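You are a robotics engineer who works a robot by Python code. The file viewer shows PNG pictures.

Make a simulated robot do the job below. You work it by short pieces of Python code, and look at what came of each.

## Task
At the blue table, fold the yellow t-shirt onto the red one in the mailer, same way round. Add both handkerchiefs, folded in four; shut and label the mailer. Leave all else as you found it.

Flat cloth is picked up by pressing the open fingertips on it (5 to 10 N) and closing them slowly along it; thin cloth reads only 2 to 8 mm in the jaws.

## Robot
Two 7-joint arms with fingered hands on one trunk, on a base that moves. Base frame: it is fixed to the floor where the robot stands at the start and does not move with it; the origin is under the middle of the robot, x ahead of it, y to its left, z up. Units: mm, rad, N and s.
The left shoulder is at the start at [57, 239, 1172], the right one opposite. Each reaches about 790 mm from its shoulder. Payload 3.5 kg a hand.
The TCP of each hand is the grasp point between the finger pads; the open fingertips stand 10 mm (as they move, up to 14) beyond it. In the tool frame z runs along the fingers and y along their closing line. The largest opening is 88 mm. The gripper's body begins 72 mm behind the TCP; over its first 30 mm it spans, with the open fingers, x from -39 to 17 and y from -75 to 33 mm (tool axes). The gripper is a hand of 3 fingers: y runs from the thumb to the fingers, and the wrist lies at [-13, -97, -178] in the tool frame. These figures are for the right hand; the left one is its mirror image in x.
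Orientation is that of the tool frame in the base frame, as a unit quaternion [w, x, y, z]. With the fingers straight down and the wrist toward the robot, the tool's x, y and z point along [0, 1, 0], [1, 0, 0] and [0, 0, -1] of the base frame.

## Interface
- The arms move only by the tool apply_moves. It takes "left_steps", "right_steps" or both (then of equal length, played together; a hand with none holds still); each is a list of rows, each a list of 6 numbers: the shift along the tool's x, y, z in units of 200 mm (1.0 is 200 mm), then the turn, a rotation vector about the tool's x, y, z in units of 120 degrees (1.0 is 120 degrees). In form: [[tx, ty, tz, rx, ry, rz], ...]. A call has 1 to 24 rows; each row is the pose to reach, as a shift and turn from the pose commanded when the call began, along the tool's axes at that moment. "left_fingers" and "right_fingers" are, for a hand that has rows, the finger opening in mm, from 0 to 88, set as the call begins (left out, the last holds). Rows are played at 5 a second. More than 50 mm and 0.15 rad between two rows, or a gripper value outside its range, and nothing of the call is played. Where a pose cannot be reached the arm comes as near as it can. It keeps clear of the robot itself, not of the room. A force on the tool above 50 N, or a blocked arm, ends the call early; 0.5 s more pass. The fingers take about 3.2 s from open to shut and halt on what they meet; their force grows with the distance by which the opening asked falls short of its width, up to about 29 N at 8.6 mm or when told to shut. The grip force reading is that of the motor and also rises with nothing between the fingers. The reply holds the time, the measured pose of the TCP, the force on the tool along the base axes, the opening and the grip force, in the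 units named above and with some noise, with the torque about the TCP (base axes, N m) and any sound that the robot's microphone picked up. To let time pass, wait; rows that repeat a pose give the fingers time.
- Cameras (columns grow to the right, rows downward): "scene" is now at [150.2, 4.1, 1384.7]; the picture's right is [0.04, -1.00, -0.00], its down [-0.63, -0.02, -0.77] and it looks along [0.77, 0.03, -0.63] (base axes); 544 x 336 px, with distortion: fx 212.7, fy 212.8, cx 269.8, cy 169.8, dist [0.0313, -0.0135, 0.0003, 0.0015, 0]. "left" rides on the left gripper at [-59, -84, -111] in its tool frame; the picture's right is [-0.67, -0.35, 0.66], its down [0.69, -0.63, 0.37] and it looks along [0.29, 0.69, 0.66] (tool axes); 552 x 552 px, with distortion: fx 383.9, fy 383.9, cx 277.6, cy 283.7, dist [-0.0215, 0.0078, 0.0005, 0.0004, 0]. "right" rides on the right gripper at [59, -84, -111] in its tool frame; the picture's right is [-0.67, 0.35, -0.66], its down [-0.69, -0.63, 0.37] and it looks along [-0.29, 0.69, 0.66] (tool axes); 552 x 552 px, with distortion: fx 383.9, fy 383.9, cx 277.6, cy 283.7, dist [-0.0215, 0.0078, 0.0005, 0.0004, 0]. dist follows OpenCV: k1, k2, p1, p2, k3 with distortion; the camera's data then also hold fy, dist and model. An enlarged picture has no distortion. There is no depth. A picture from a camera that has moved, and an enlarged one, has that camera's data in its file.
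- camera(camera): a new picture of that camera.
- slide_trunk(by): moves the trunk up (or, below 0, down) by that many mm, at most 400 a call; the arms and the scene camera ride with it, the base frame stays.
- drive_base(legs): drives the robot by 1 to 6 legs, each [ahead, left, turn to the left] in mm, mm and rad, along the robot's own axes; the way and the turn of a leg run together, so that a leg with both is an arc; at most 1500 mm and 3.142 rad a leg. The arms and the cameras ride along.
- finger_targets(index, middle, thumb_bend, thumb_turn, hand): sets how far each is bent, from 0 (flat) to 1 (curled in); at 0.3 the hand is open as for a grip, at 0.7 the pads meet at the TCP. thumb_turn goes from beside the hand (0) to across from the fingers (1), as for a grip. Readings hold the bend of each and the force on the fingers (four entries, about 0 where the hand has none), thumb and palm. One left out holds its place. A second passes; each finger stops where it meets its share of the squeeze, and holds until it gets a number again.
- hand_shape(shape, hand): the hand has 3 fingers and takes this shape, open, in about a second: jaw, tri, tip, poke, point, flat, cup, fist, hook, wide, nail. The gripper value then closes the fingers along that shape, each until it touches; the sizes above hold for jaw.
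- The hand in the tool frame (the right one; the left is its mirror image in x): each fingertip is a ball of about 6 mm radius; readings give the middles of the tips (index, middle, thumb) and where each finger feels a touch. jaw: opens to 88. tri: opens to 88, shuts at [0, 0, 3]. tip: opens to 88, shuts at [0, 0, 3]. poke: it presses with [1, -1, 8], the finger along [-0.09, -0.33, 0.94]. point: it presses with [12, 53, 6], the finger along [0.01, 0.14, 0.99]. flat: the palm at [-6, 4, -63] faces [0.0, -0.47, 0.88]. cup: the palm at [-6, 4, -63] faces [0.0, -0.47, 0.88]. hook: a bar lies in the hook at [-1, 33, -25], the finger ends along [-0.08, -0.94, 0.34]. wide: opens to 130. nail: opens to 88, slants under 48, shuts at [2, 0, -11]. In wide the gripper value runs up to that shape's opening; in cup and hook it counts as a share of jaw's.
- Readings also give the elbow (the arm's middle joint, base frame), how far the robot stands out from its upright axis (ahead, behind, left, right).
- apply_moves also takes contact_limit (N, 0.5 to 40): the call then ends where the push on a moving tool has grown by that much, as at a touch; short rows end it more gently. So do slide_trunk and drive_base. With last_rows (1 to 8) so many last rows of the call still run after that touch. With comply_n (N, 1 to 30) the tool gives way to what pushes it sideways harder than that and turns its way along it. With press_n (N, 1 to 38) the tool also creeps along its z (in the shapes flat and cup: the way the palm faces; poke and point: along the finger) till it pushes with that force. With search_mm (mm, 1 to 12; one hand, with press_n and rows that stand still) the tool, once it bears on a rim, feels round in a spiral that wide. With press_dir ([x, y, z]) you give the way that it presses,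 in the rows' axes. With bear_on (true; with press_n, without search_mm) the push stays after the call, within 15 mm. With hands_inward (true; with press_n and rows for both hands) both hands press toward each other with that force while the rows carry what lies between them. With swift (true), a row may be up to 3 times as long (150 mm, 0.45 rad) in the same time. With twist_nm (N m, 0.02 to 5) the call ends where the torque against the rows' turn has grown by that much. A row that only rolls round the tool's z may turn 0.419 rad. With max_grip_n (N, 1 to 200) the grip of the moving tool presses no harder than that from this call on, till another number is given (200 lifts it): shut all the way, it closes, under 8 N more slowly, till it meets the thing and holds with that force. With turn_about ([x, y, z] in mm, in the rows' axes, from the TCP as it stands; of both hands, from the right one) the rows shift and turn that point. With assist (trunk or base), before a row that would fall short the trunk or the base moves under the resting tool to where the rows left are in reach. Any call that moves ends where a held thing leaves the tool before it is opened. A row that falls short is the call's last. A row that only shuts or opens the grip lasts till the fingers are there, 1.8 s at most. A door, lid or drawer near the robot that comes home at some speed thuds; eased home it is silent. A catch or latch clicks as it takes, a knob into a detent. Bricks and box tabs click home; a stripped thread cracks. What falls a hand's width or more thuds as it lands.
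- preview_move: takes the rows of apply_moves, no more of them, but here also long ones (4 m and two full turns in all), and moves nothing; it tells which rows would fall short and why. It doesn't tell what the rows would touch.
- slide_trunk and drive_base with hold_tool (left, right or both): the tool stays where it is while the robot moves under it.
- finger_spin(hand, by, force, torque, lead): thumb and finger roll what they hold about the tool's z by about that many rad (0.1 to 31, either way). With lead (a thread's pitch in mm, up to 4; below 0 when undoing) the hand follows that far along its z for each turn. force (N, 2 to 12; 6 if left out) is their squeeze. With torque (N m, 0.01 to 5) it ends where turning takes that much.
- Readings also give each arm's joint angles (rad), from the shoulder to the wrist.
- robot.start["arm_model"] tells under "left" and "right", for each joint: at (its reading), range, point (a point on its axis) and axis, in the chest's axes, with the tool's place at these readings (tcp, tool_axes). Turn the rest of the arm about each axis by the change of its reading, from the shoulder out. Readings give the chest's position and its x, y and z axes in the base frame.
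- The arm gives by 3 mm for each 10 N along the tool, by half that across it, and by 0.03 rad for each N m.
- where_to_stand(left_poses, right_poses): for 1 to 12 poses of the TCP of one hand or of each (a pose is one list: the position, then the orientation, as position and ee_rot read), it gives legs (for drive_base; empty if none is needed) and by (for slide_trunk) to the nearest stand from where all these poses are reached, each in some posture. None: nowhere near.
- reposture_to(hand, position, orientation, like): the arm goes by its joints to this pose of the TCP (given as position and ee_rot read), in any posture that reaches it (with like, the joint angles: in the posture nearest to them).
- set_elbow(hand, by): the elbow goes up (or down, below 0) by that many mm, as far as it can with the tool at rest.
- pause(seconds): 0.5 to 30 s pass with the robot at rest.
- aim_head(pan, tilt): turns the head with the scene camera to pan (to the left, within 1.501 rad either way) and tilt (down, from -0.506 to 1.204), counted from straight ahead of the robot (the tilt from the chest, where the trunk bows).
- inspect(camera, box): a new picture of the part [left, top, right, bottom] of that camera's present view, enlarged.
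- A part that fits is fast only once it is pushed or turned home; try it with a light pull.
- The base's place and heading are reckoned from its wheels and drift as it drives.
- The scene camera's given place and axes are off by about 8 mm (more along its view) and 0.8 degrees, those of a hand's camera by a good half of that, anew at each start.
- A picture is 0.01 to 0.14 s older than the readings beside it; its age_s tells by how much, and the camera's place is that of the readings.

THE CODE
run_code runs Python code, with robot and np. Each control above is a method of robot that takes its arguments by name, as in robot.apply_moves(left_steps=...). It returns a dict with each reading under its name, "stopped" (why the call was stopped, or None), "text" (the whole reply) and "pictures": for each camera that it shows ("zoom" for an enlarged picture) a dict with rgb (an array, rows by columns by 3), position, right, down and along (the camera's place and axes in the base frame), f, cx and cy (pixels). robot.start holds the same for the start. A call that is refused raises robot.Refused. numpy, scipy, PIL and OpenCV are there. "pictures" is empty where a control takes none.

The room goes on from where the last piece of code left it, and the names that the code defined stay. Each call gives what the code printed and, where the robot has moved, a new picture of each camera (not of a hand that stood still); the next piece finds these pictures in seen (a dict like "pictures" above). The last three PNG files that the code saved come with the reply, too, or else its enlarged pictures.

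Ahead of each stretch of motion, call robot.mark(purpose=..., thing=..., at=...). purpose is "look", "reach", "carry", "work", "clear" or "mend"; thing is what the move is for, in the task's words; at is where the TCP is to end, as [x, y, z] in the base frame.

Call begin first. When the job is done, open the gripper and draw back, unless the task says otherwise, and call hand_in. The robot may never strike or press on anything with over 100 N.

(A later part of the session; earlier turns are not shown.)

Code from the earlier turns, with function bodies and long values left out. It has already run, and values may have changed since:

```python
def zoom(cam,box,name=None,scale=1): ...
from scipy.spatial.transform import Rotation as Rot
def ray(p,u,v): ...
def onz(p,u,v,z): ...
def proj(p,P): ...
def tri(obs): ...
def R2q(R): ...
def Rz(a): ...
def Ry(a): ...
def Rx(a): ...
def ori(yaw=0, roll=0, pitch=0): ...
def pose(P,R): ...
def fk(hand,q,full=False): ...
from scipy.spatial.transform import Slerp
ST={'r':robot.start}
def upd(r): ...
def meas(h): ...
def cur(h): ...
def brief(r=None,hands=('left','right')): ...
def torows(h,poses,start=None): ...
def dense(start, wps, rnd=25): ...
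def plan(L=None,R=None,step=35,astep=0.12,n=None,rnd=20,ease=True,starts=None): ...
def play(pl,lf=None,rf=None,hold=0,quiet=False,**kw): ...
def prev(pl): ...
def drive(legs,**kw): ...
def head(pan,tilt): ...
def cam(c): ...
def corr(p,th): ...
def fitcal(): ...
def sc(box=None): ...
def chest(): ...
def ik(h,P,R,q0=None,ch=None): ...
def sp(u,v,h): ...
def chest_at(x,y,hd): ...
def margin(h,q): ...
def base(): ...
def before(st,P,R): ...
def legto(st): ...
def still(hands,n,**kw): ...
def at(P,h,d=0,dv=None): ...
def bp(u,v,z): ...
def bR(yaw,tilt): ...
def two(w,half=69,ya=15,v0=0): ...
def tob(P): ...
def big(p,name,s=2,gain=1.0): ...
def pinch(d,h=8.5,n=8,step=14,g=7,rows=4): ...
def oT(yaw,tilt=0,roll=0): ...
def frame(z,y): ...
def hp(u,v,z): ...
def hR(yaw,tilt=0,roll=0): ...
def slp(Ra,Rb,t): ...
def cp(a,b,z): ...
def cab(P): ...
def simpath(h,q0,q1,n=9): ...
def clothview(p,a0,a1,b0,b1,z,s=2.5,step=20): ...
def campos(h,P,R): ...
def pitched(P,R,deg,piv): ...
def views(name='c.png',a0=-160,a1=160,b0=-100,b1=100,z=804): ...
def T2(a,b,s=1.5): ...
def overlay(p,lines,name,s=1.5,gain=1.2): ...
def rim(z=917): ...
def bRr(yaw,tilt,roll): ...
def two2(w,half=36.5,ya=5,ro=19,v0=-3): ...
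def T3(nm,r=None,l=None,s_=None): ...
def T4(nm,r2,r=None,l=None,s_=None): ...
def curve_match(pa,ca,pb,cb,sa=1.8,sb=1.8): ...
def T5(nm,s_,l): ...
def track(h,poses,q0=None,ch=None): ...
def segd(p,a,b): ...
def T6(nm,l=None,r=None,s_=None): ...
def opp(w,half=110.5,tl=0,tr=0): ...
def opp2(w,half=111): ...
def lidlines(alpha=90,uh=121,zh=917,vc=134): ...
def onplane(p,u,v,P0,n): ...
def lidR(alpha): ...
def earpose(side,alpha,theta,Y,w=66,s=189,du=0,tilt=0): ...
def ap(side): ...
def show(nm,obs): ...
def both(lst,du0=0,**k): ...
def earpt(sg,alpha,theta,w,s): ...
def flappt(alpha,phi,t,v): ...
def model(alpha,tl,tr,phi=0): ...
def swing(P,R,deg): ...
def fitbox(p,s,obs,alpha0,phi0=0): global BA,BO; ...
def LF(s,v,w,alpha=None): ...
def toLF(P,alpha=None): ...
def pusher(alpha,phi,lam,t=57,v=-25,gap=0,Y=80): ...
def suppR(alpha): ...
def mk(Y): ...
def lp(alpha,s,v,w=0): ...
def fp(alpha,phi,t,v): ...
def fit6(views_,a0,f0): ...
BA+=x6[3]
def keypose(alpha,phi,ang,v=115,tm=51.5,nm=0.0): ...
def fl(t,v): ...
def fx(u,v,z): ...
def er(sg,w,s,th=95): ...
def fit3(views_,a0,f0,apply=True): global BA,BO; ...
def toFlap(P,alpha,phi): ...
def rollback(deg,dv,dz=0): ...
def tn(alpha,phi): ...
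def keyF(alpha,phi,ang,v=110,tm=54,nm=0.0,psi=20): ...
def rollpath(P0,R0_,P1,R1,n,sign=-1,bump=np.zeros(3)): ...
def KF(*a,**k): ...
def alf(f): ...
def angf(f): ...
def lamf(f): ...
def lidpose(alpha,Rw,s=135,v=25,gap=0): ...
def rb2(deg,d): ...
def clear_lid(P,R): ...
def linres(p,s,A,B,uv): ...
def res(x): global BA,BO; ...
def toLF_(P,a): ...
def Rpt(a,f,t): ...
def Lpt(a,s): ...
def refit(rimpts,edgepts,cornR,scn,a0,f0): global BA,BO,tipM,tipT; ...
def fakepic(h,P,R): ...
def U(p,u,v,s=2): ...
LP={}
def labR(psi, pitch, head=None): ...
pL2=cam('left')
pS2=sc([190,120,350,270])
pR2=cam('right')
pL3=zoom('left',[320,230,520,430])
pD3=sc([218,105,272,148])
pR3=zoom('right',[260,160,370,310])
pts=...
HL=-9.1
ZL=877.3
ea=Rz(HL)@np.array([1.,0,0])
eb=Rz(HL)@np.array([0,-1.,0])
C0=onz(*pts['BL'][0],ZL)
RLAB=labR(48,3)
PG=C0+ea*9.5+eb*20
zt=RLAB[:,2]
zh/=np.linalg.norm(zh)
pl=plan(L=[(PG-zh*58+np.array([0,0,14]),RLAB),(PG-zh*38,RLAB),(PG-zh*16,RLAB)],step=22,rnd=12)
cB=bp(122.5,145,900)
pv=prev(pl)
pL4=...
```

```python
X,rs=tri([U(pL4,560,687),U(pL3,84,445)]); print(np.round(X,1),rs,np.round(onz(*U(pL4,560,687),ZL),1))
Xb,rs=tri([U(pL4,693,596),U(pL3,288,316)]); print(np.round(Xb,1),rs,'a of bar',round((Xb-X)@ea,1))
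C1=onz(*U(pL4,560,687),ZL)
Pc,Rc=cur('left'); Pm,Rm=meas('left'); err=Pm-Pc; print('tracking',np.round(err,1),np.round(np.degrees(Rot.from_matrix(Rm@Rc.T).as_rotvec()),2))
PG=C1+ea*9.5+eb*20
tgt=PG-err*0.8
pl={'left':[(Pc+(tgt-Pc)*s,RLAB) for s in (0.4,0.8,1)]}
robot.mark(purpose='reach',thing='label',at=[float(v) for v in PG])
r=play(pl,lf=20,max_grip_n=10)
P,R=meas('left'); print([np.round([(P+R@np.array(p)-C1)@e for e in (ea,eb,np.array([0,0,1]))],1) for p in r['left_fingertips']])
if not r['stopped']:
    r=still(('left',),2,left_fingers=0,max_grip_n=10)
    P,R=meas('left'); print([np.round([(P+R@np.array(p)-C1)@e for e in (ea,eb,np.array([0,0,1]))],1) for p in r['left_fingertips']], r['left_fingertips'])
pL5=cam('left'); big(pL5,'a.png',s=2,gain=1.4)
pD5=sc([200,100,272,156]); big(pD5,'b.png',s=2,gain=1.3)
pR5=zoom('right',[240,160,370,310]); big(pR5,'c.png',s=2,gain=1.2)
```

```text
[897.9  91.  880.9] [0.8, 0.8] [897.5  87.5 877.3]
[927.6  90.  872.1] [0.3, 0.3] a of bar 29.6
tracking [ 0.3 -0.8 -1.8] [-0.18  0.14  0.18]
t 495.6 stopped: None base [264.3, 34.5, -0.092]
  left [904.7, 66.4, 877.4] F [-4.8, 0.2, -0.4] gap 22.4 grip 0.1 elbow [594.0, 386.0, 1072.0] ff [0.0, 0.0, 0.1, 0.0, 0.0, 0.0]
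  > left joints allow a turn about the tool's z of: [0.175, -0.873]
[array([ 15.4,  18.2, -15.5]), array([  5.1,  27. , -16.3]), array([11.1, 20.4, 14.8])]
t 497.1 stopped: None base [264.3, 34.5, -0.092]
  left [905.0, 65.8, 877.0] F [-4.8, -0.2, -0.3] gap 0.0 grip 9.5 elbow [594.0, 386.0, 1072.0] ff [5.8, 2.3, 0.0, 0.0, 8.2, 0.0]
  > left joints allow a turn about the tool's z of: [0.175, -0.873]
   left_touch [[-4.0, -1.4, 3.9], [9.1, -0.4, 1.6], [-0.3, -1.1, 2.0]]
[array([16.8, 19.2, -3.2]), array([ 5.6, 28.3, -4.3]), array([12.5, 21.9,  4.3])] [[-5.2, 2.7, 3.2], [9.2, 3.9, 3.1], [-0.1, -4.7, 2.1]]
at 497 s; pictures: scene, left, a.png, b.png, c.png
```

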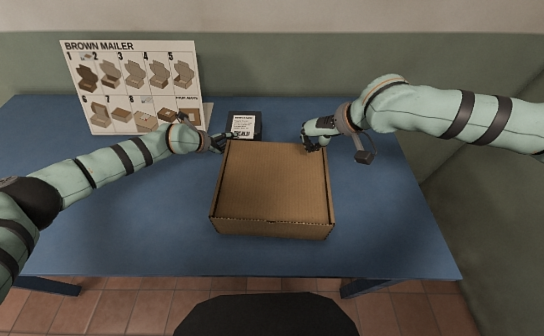

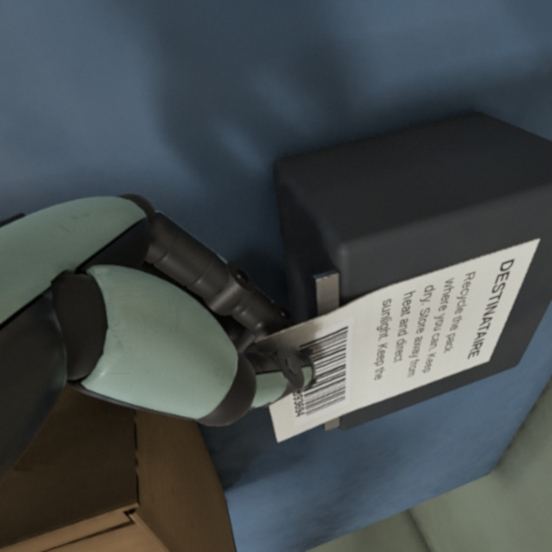

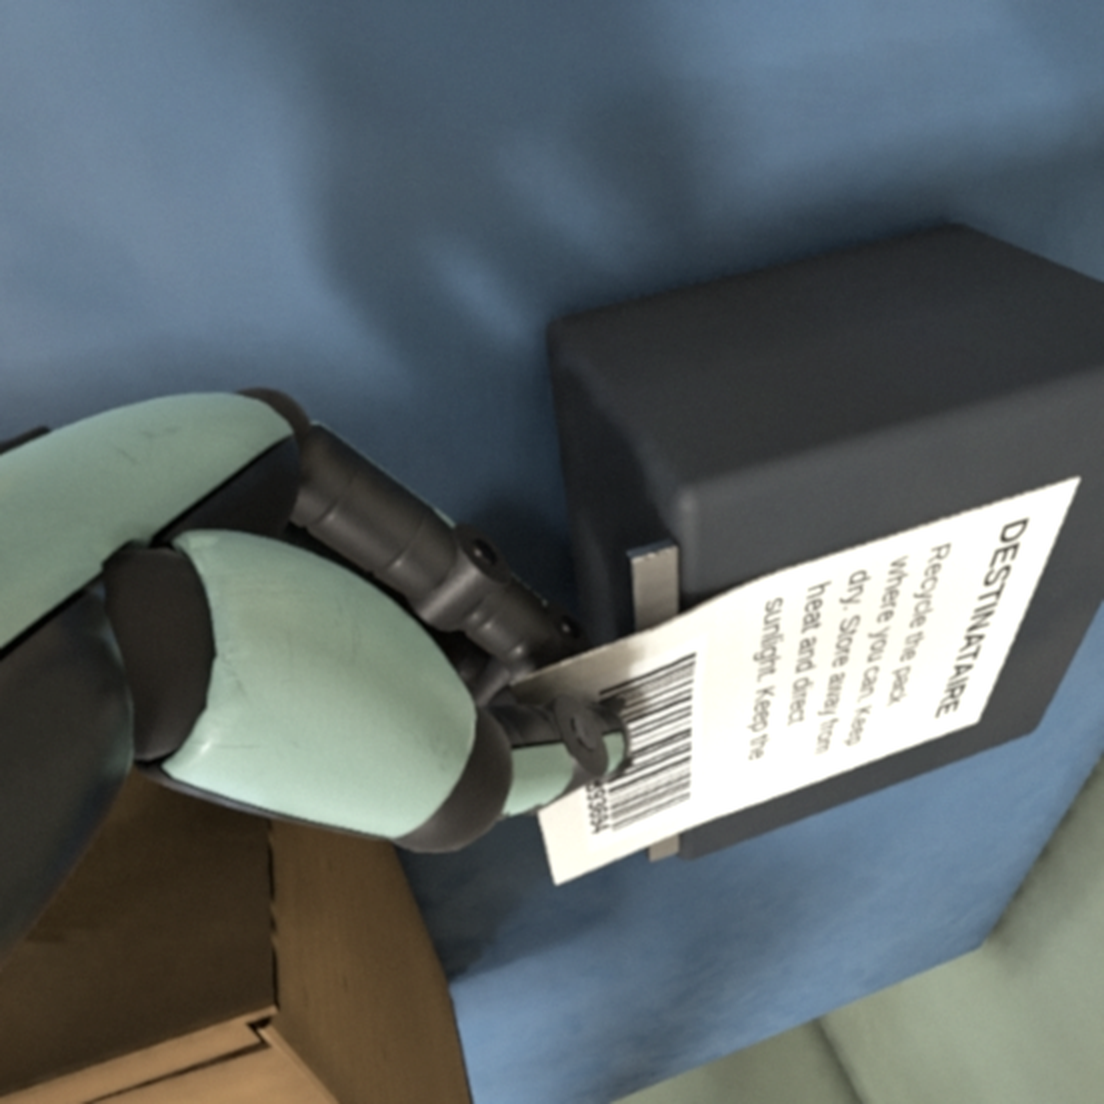

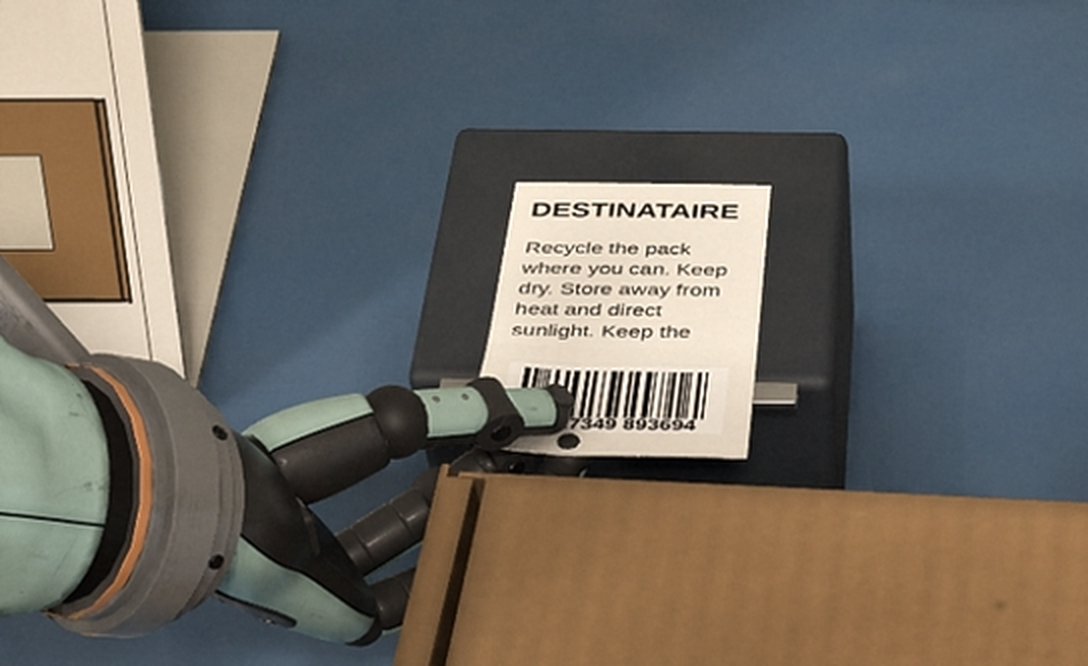

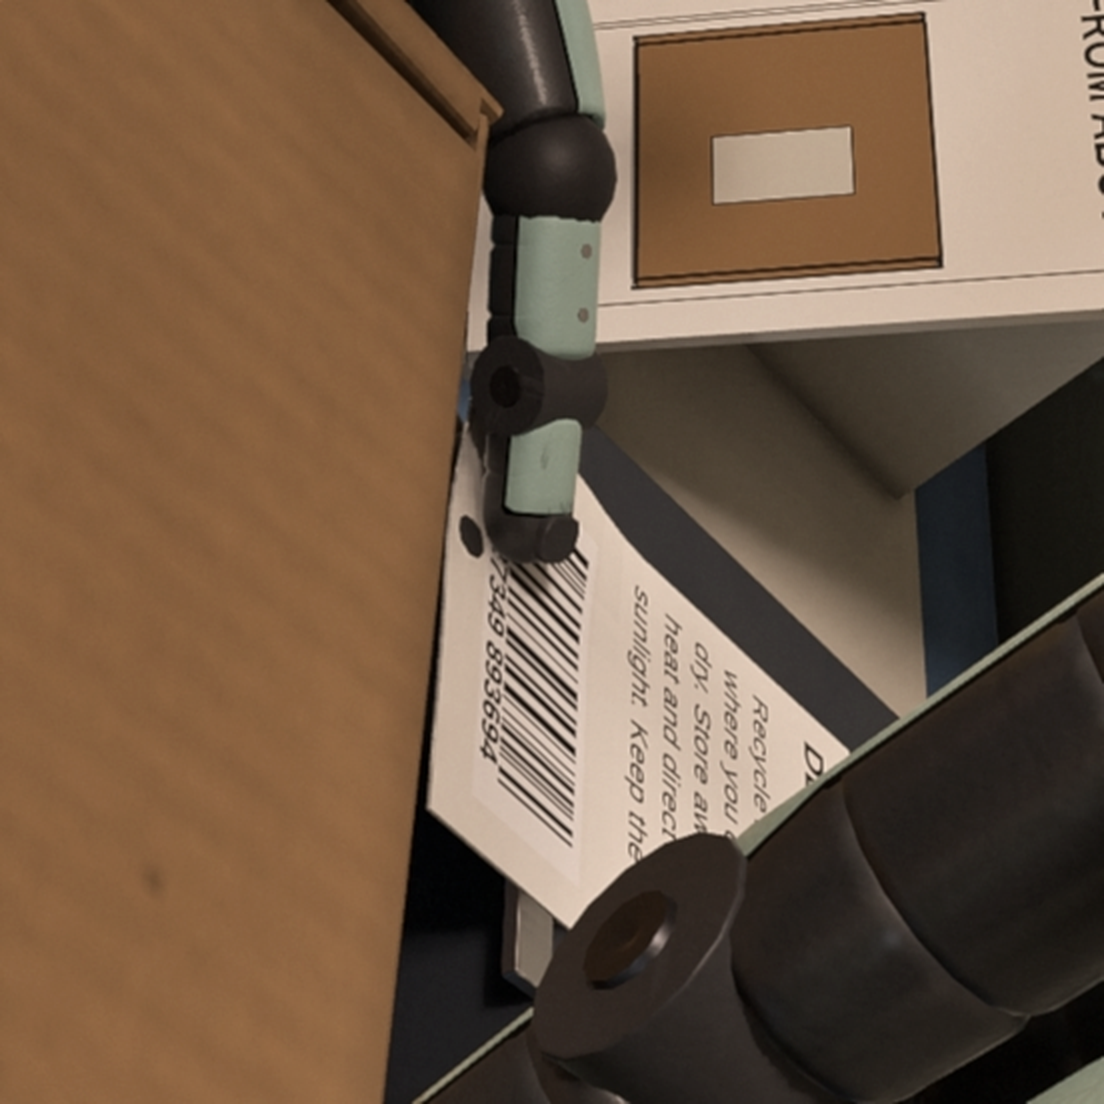

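```python
Pc,Rc=cur('left'); upv=np.array([0,0,1.])
def tip_(d): return Rot.from_rotvec(np.radians(d)*(-eb)).as_matrix()@RLAB
steps=[(0,4,3),(1,10,7),(3.5,18,12),(7,28,17),(10.5,39,21),(14,50,24),(17.5,61,25),(20.5,71,25),(22.5,79,25),(23,83,25)]
pl={'left':[(Pc+ea*a+upv*z,tip_(d)) for a,z,d in steps]}
pv=prev(pl)
if 'every row' in pv['text']:
    robot.mark(purpose='carry',thing='label',at=[float(v) for v in pl['left'][-1][0]])
    r=play(pl,contact_limit=10); print(r['left_fingertips'])
    pL6=cam('left'); big(pL6,'a.png',s=2,gain=1.4)
    pD6=sc([195,85,285,156]); big(pD6,'b.png',s=2,gain=1.3)
    pR6=zoom('right',[240,120,420,310]); big(pR6,'c.png',s=2,gain=1.2)
```

```text
preview: every row is in reach
left fingertips at the last pose, as now bent (base frame): [[931.0, 63.0, 955.0], [920.0, 56.0, 959.0], [930.0, 60.0, 964.0]]
t 500.9 stopped: None base [264.3, 34.5, -0.092]
  left [926.5, 62.5, 960.1] F [-4.4, -0.4, -0.2] gap 0.0 grip 9.7 elbow [634.9, 344.0, 1150.0] ff [6.7, 2.1, 0.0, 0.0, 8.7, 0.0]
  > left joints allow a turn about the tool's z of: [1.222, -0.524]
   left_touch [[-2.1, -1.1, 2.4], [8.9, -0.9, 1.2], [-0.5, -1.7, 1.9]]
[[-2.6, 3.0, 2.6], [10.1, 3.7, 3.4], [-0.1, -4.7, 2.1]]
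at 501 s; pictures: scene, left, a.png, b.png, c.png
```

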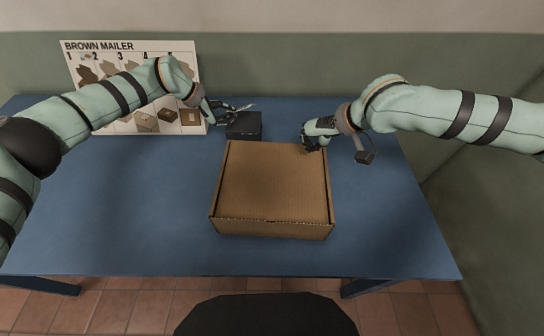

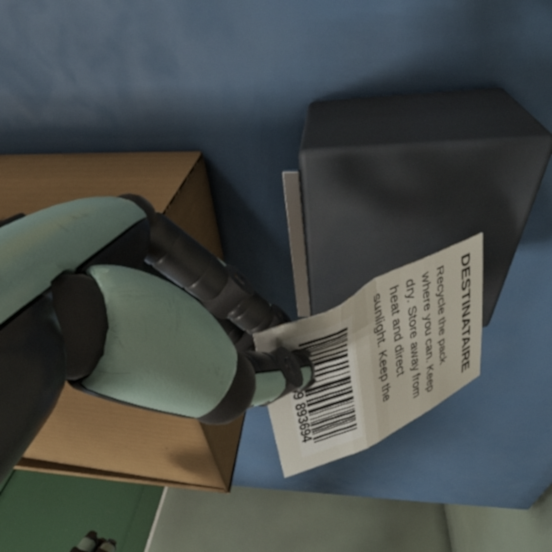

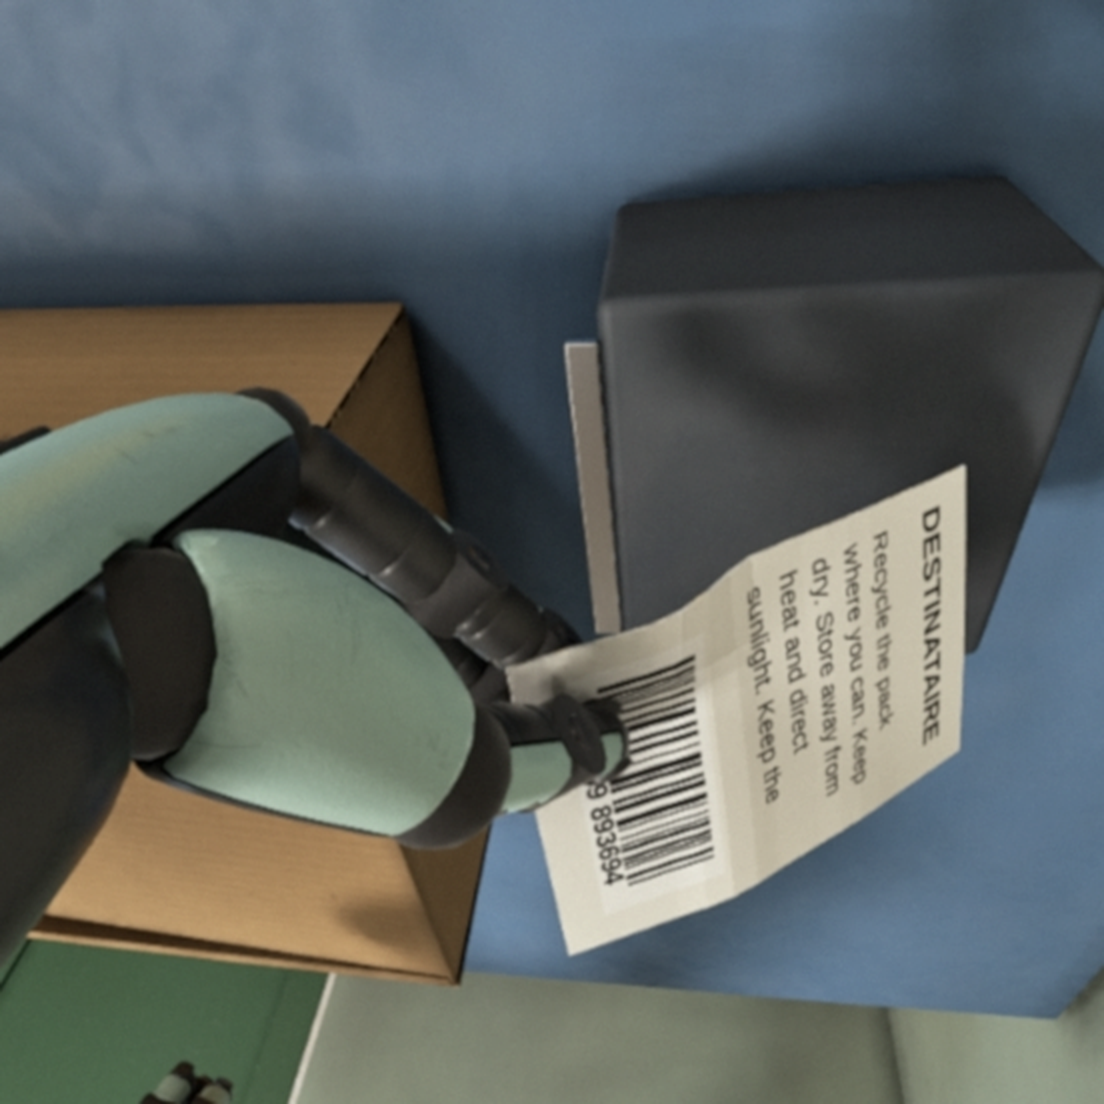

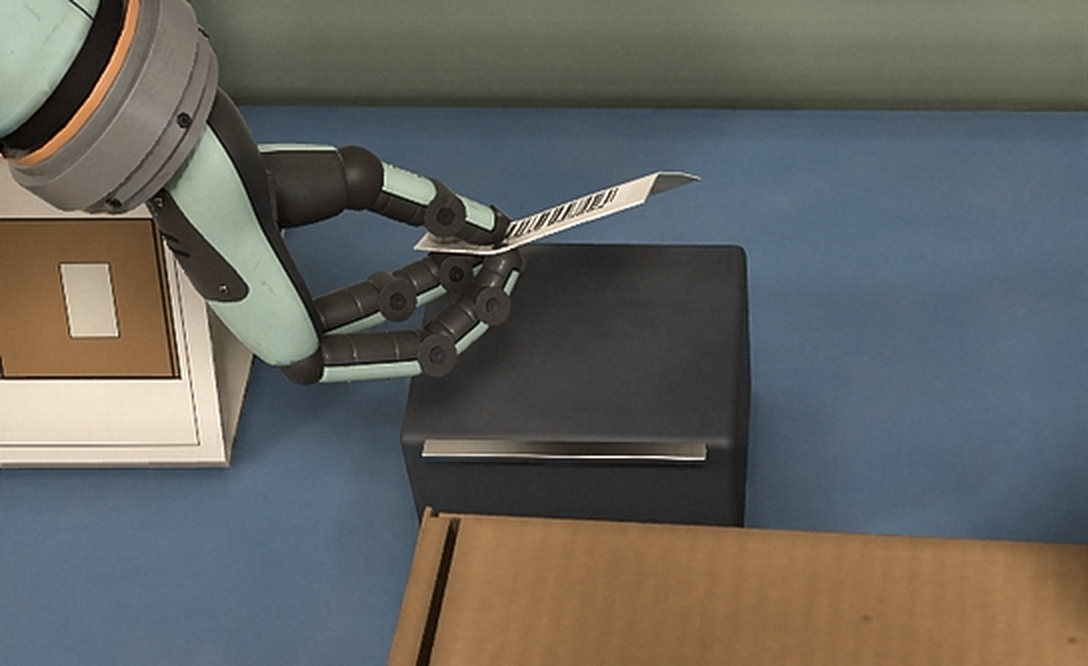

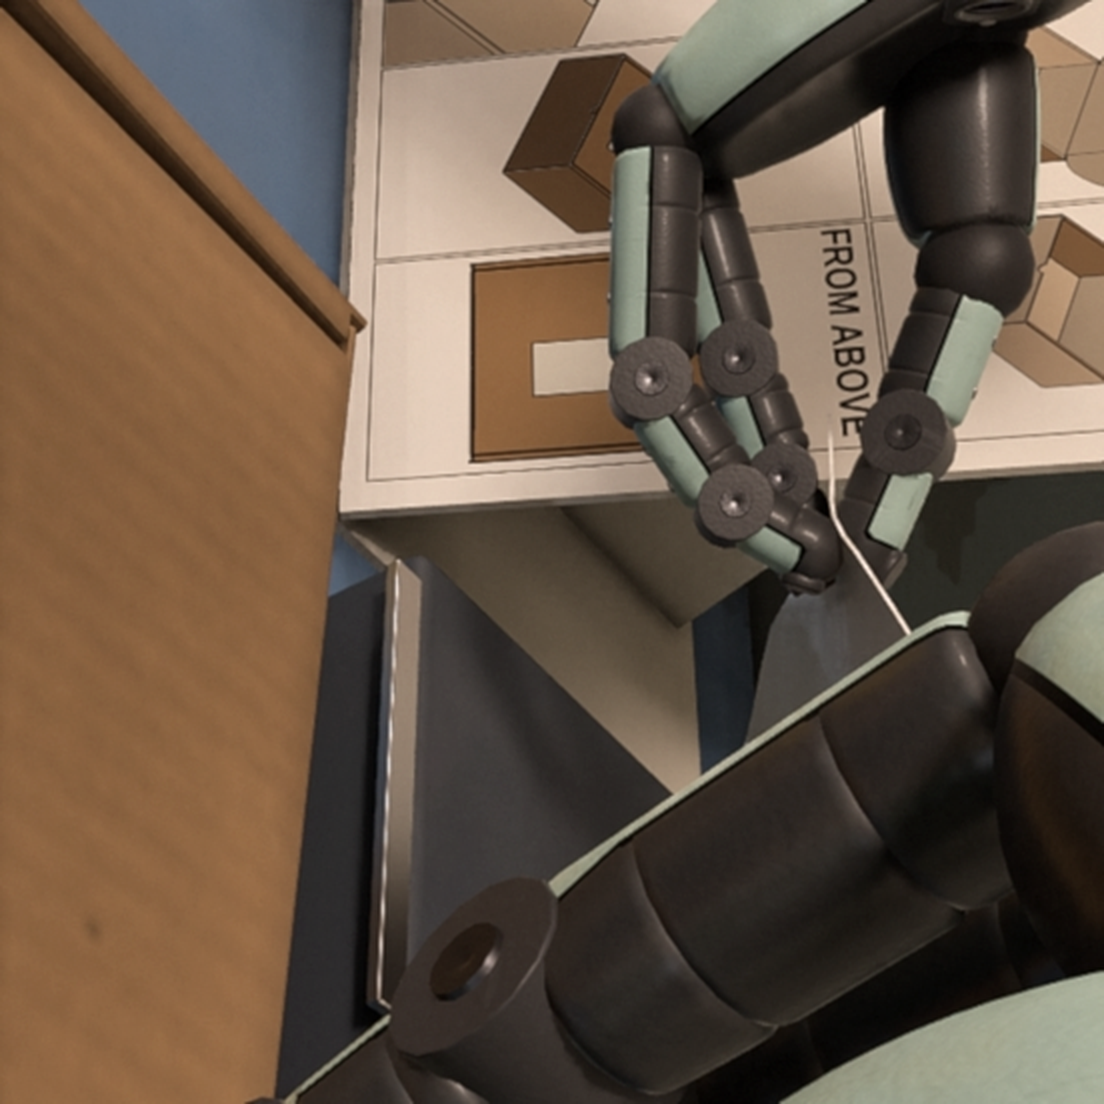

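```python
P6,R6=meas('left')
def lf(X): return np.round([(X-P6)@ea,(X-P6)@eb,X[2]-P6[2]],1)
cor={'FL':[U(pL6,507,665),U(pD6,414,248)],'FR':[U(pL6,571,955),U(pD6,643,203)],'KR':[U(pL6,735,898),U(pD6,659,173)],'BR':[U(pL6,961,749),U(pD6,699,179)]}
Q={}
for k,o in cor.items():
    X,rs=tri(o); Q[k]=X; print(k,lf(X),rs)
o_,d_=ray(*U(pL6,966,464))
for t in range(190,270,8):
    X=o_+d_*t; print(t,lf(X),round(np.linalg.norm(X-Q['FL']),1),round(np.linalg.norm(X-Q['BR']),1),np.round(proj(pD6,X[None])[0]*2))
print(np.linalg.norm(Q['FL']-Q['FR']),np.linalg.norm(Q['FR']-Q['KR']),np.linalg.norm(Q['KR']-Q['BR']))
```

```text
FL [ -9.  -15.9   4.6] [1.1, 1.1]
FR [-3.  58.9 22.2] [1.5, 1.5]
KR [33.8 60.   6. ] [1.6, 1.6]
BR [ 97.9  66.9 -43.6] [2.2, 2.2]
190 [ 82.8 -17.7 -55.5] 109.7 86.7 [470. 220.]
198 [ 85.5 -13.4 -61.7] 115.4 83.2 [485. 229.]
206 [ 88.2  -9.1 -67.9] 121.4 80.4 [499. 238.]
214 [ 91.   -4.9 -74.1] 127.6 78.3 [513. 247.]
222 [ 93.7  -0.6 -80.3] 134.1 76.9 [527. 256.]
230 [ 96.4   3.6 -86.5] 140.6 76.4 [541. 265.]
238 [ 99.1   7.9 -92.7] 147.4 76.7 [554. 273.]
246 [101.9  12.2 -98.9] 154.2 77.9 [568. 281.]
254 [ 104.6   16.4 -105.1] 161.1 79.8 [581. 289.]
262 [ 107.3   20.7 -111.3] 168.2 82.5 [593. 297.]
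77.125356866374 40.298425601492916 81.34052770358618
at 501 s; pictures: none, as the robot has not moved
```

```python
BO=bp(0.2,-1.7,0); BA=BA+0.65
uu=Rz(BA)@np.array([1.,0,0]); vv=Rz(BA)@np.array([0,1.,0])
Q['BL']=o_+d_*204
def lidz(u): return 916.5-(121-u)*0.026
def layframe(Q):
    e1=Q['BL']-Q['BR']; e1/=np.linalg.norm(e1)
    mB=(Q['BL']+Q['BR'])/2; mF=(Q['FL']+Q['FR'])/2
    e0=mB-mF; L=np.linalg.norm(e0); e0-=e1*(e0@e1); e0/=np.linalg.norm(e0)
    return mB,np.stack([e0,e1,np.cross(e0,e1)],1),L
mB,F0,Lc=layframe(Q); print('chord',Lc,'elev',np.degrees(np.arcsin(-F0[2,0])))
EL=30
F1=Rz(BA)@Ry(EL); M=F1@F0.T
def laypose(gap,du=0,dv_=0):
    tB=bp(60+du,dv_,lidz(60)+gap); return tB+M@(P6-mB),M@R6
Pt,Rt=laypose(0)
print('turn',np.round(np.degrees(Rot.from_matrix(M).as_rotvec()),1),'TCP',np.round(tob(Pt),1),'z axis',np.round(Rz(-BA)@Rt[:,2],2),'y',np.round(Rz(-BA)@Rt[:,1],2))
for k in Q: print(k,np.round(tob(Pt+M@(Q[k]-P6)),1))
FB=np.array([[9,46,-35],[-5,46,-35],[18,38,-35],[9,27,-11],[17,22,-11],[9,36,-85],[24,30,-85]],float)
print('finger low',np.round([(Rt@p)[2] for p in FB],1))
Pc,Rc=cur('left'); sl=Slerp([0,1],Rot.from_matrix([Rc,Rt]))
way=[(Pc+upv*36-ea*22,sl(0.35).as_matrix()),(Pt+upv*38+uu*75+vv*45,sl(0.9).as_matrix()),laypose(12)]
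pl=plan(L=way,step=30,rnd=25)
for P,R in pl['left']:
    c=[tob(P+R@R6.T@(Q[k]-P6)) for k in ('BL','BR','FR')]; print(np.round(tob(P)),np.round(c[0]),np.round(c[1]),np.round(c[2]))
pv=prev(pl)
```

```text
chord 120.29167178811699 elev 34.63115683481058
turn [15.5 -8.  -8.4] TCP [-34.6  23.4 969. ] z axis [ 0.51 -0.71 -0.48] y [-0.34  0.34 -0.87]
FL [-42.4  38.4 977.3]
FR [-46.  -38.5 972.8]
KR [ -7.9 -39.7 959.7]
BR [ 60.  -40.5 914.9]
BL [ 60.   40.5 914.9]
finger low [-22.7 -23.7 -15.1 -17.6 -12.7  10.1  16.4]
[185. 137. 975.] [273. 151. 910.] [284.  73. 930.] [183.  77. 995.]
[167. 133. 993.] [257. 148. 931.] [265.  68. 946.] [ 162.   72. 1009.]
[ 144.  122. 1000.] [235. 138. 939.] [241.  58. 951.] [ 138.   61. 1014.]
[ 119.  109. 1001.] [210. 125. 942.] [215.  45. 952.] [ 111.   48. 1013.]
[  93.   96. 1003.] [185. 112. 945.] [189.  31. 952.] [  85.   34. 1013.]
[  68.   83. 1005.] [161.  99. 948.] [163.  18. 953.] [  58.   21. 1013.]
[  43.   69. 1005.] [137.  86. 949.] [138.   5. 952.] [  32.    7. 1011.]
[ 19.  55. 999.] [113.  72. 944.] [113.  -9. 946.] [   8.   -7. 1005.]
[ -5.  41. 991.] [ 89.  58. 937.] [ 90. -23. 938.] [-16. -21. 996.]
[-25.  29. 984.] [ 69.  46. 930.] [ 70. -35. 930.] [-36. -33. 988.]
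[-35.  23. 981.] [ 60.  41. 927.] [ 60. -41. 927.] [-46. -38. 985.]
preview: every row is in reach
left fingertips at the last pose, as now bent (base frame): [[685.0, -7.0, 975.0], [673.0, -13.0, 976.0], [684.0, -11.0, 982.0]]
at 501 s; pictures: scene
```

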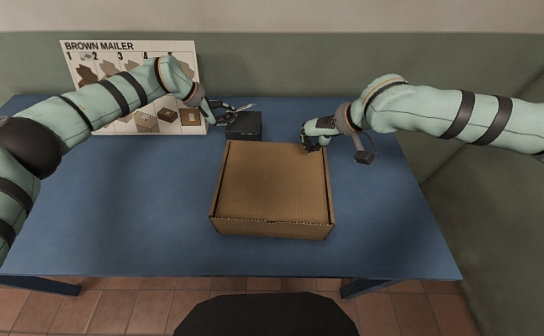

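```python
way[-1]=laypose(15)
pl=plan(L=way,step=28,rnd=25)
robot.mark(purpose='carry',thing='label',at=[float(v) for v in laypose(0)[0]])
r=play(pl)
goal=[bp(u,v,lidz(u)) for u,v in ((60,40),(60,-40),(-60,-40),(-60,40),(60,40))]
pL7=cam('left'); overlay(pL7,[goal,rim()],'a.png',s=2,gain=1.3)
pS7=sc([205,125,345,235]); overlay(pS7,[goal,rim()],'b.png',s=2,gain=1.2)
pR7=cam('right'); overlay(pR7,[goal,rim()],'c.png',s=2,gain=1.1)
```

```text
t 504.2 stopped: None base [264.3, 34.5, -0.092]
  left [681.7, -7.2, 981.9] F [-3.5, 0.0, 1.0] gap 0.0 grip 10.3 elbow [631.0, 373.0, 1206.0] ff [8.6, 4.0, 0.0, 0.0, 11.2, 0.0]
  > left joints allow a turn about the tool's z of: [0.873, -4.887]
   left_touch [[-3.0, -2.1, 2.9], [6.6, 0.9, 0.5], [0.3, -0.8, 3.4]]
at 504 s; pictures: scene, left, a.png, b.png, c.png
```

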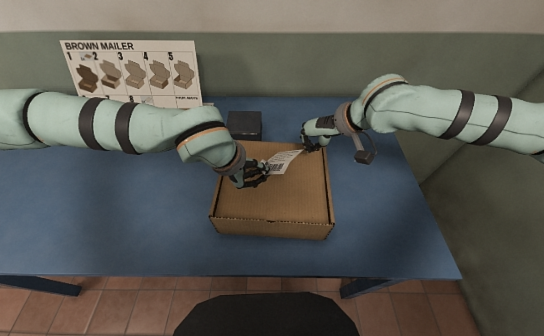

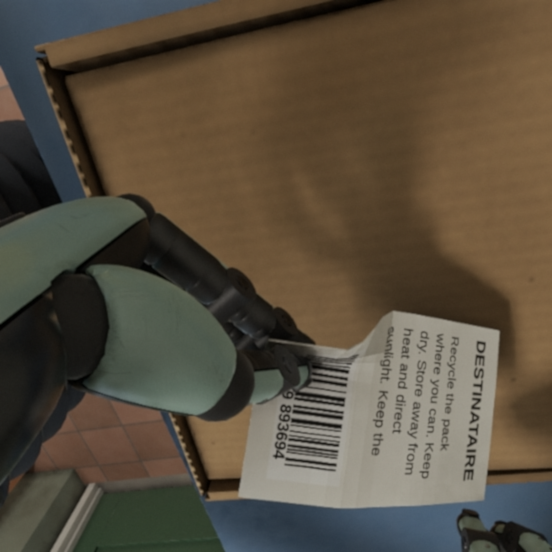

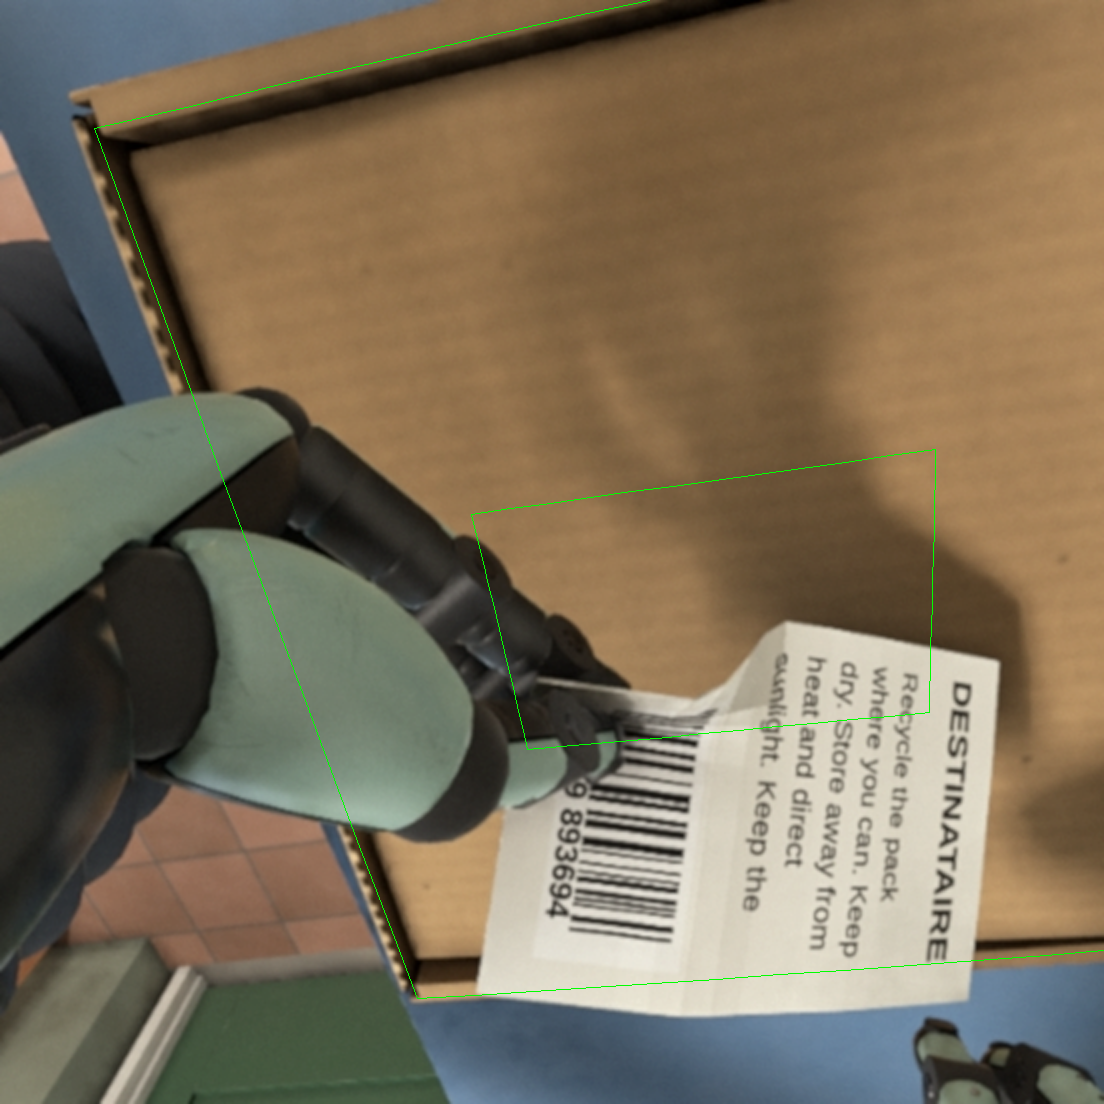

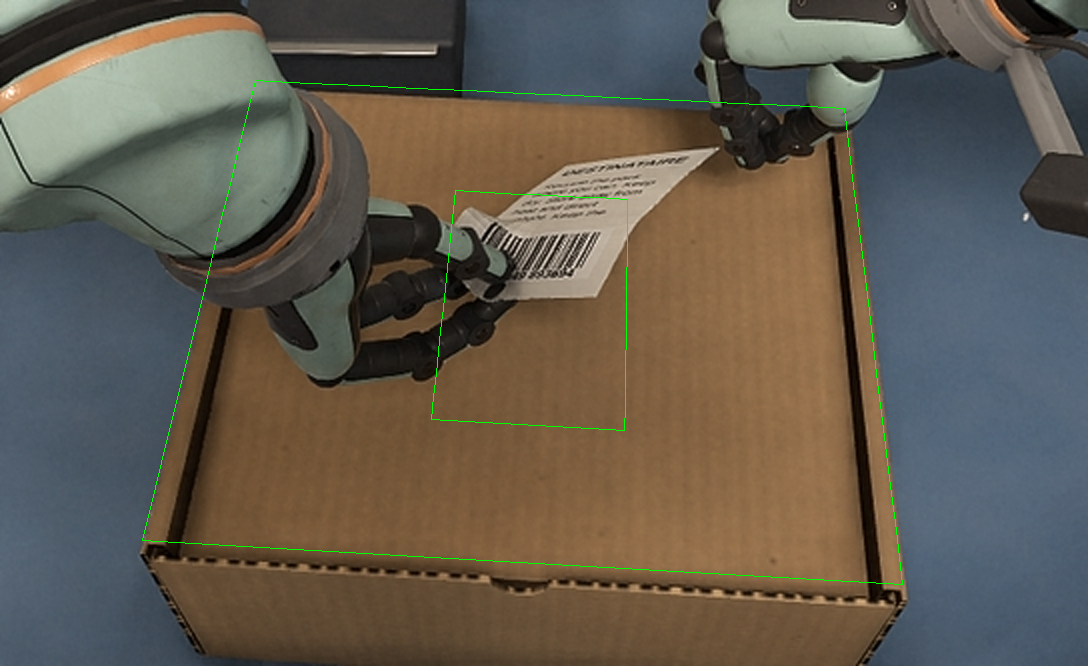

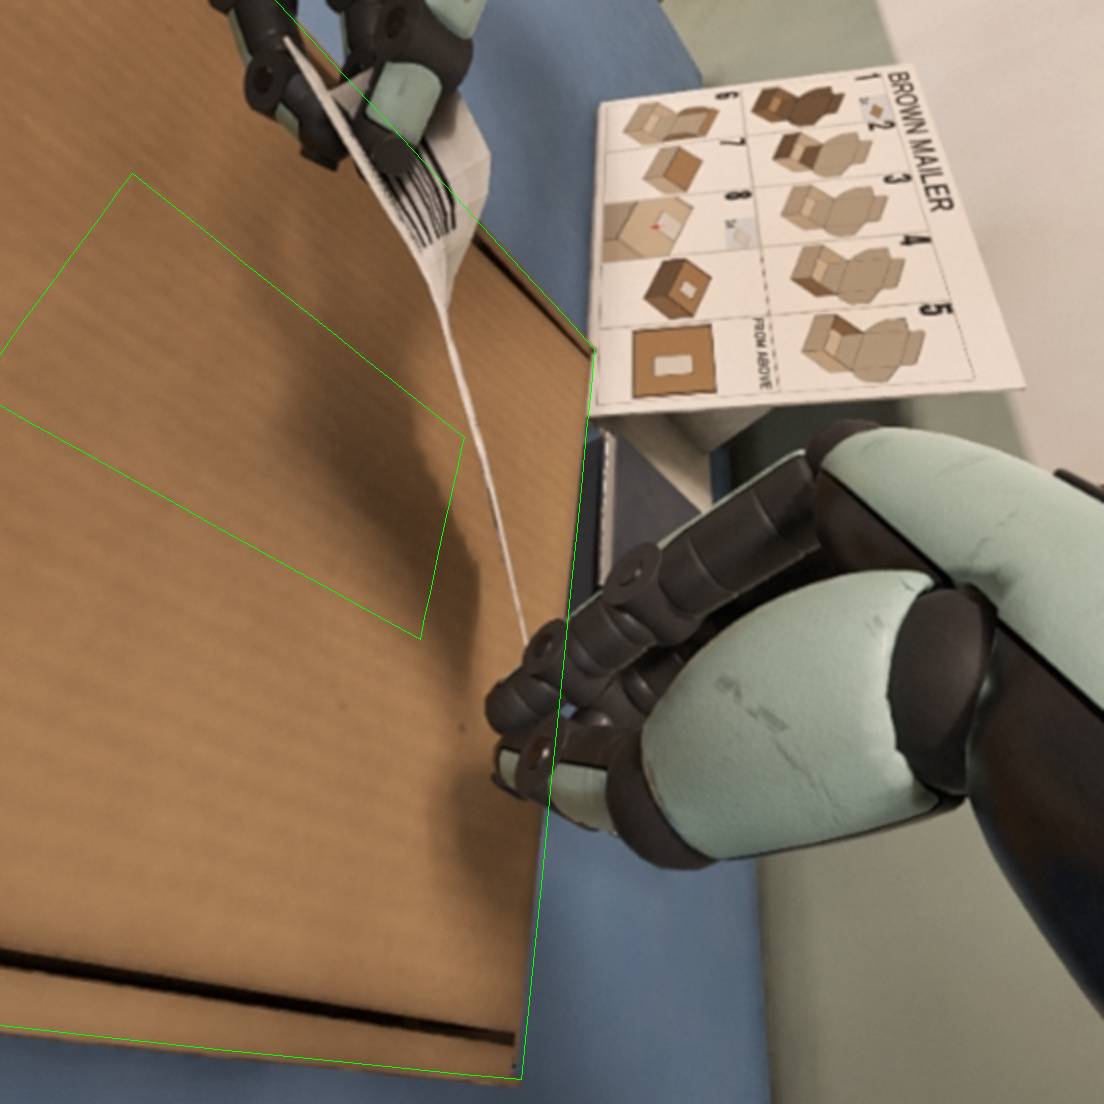

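```python
cor={'BL':[U(pL7,1000,661),U(pS7,567,165)],'BR':[U(pL7,969,1000),U(pS7,718,148)],'FR':[U(pL7,476,993),U(pS7,597,297),U(pR7,287,37)],'KR':[U(pL7,680,1016),U(pS7,627,237)],'K1':[U(pL7,695,698),U(pS7,468,207)]}
Q={}
for k,o in cor.items():
    X,rs=tri(o); Q[k]=X; print(k,np.round(tob(X),1),rs)
print(np.linalg.norm(Q['BL']-Q['BR']),np.linalg.norm(Q['FR']-Q['BR']),np.round(tob(meas('left')[0]),1),ST['r']['left_fingertips'])
pz=sc([250,145,305,185]); big(pz,'a.png',s=2,gain=1.2)
pz2=zoom('right',[100,0,280,180]); big(pz2,'b.png',s=2,gain=1.3)
pz3=zoom('left',[220,290,420,490]); big(pz3,'c.png',s=2,gain=1.4)
```

```text
BL [ 68.8 -11.9 930.6] [2.6, 2.6]
BR [ 43.9 -74.  976.9] [3.7, 3.7]
FR [ -58.4  -22.8 1007.5] [0.6, 2.1, 1.6]
KR [ -23.4  -36.  1001.5] [4.9, 4.9]
K1 [ -9.2  27.  990. ] [0.2, 0.2]
81.36371395192928 118.50972646916665 [-33.1  22.2 981.9] [[-4.8, 1.2, 2.7], [8.5, 4.6, 2.8], [0.9, -4.0, 1.9]]
at 504 s; pictures: a.png, b.png, c.png
```

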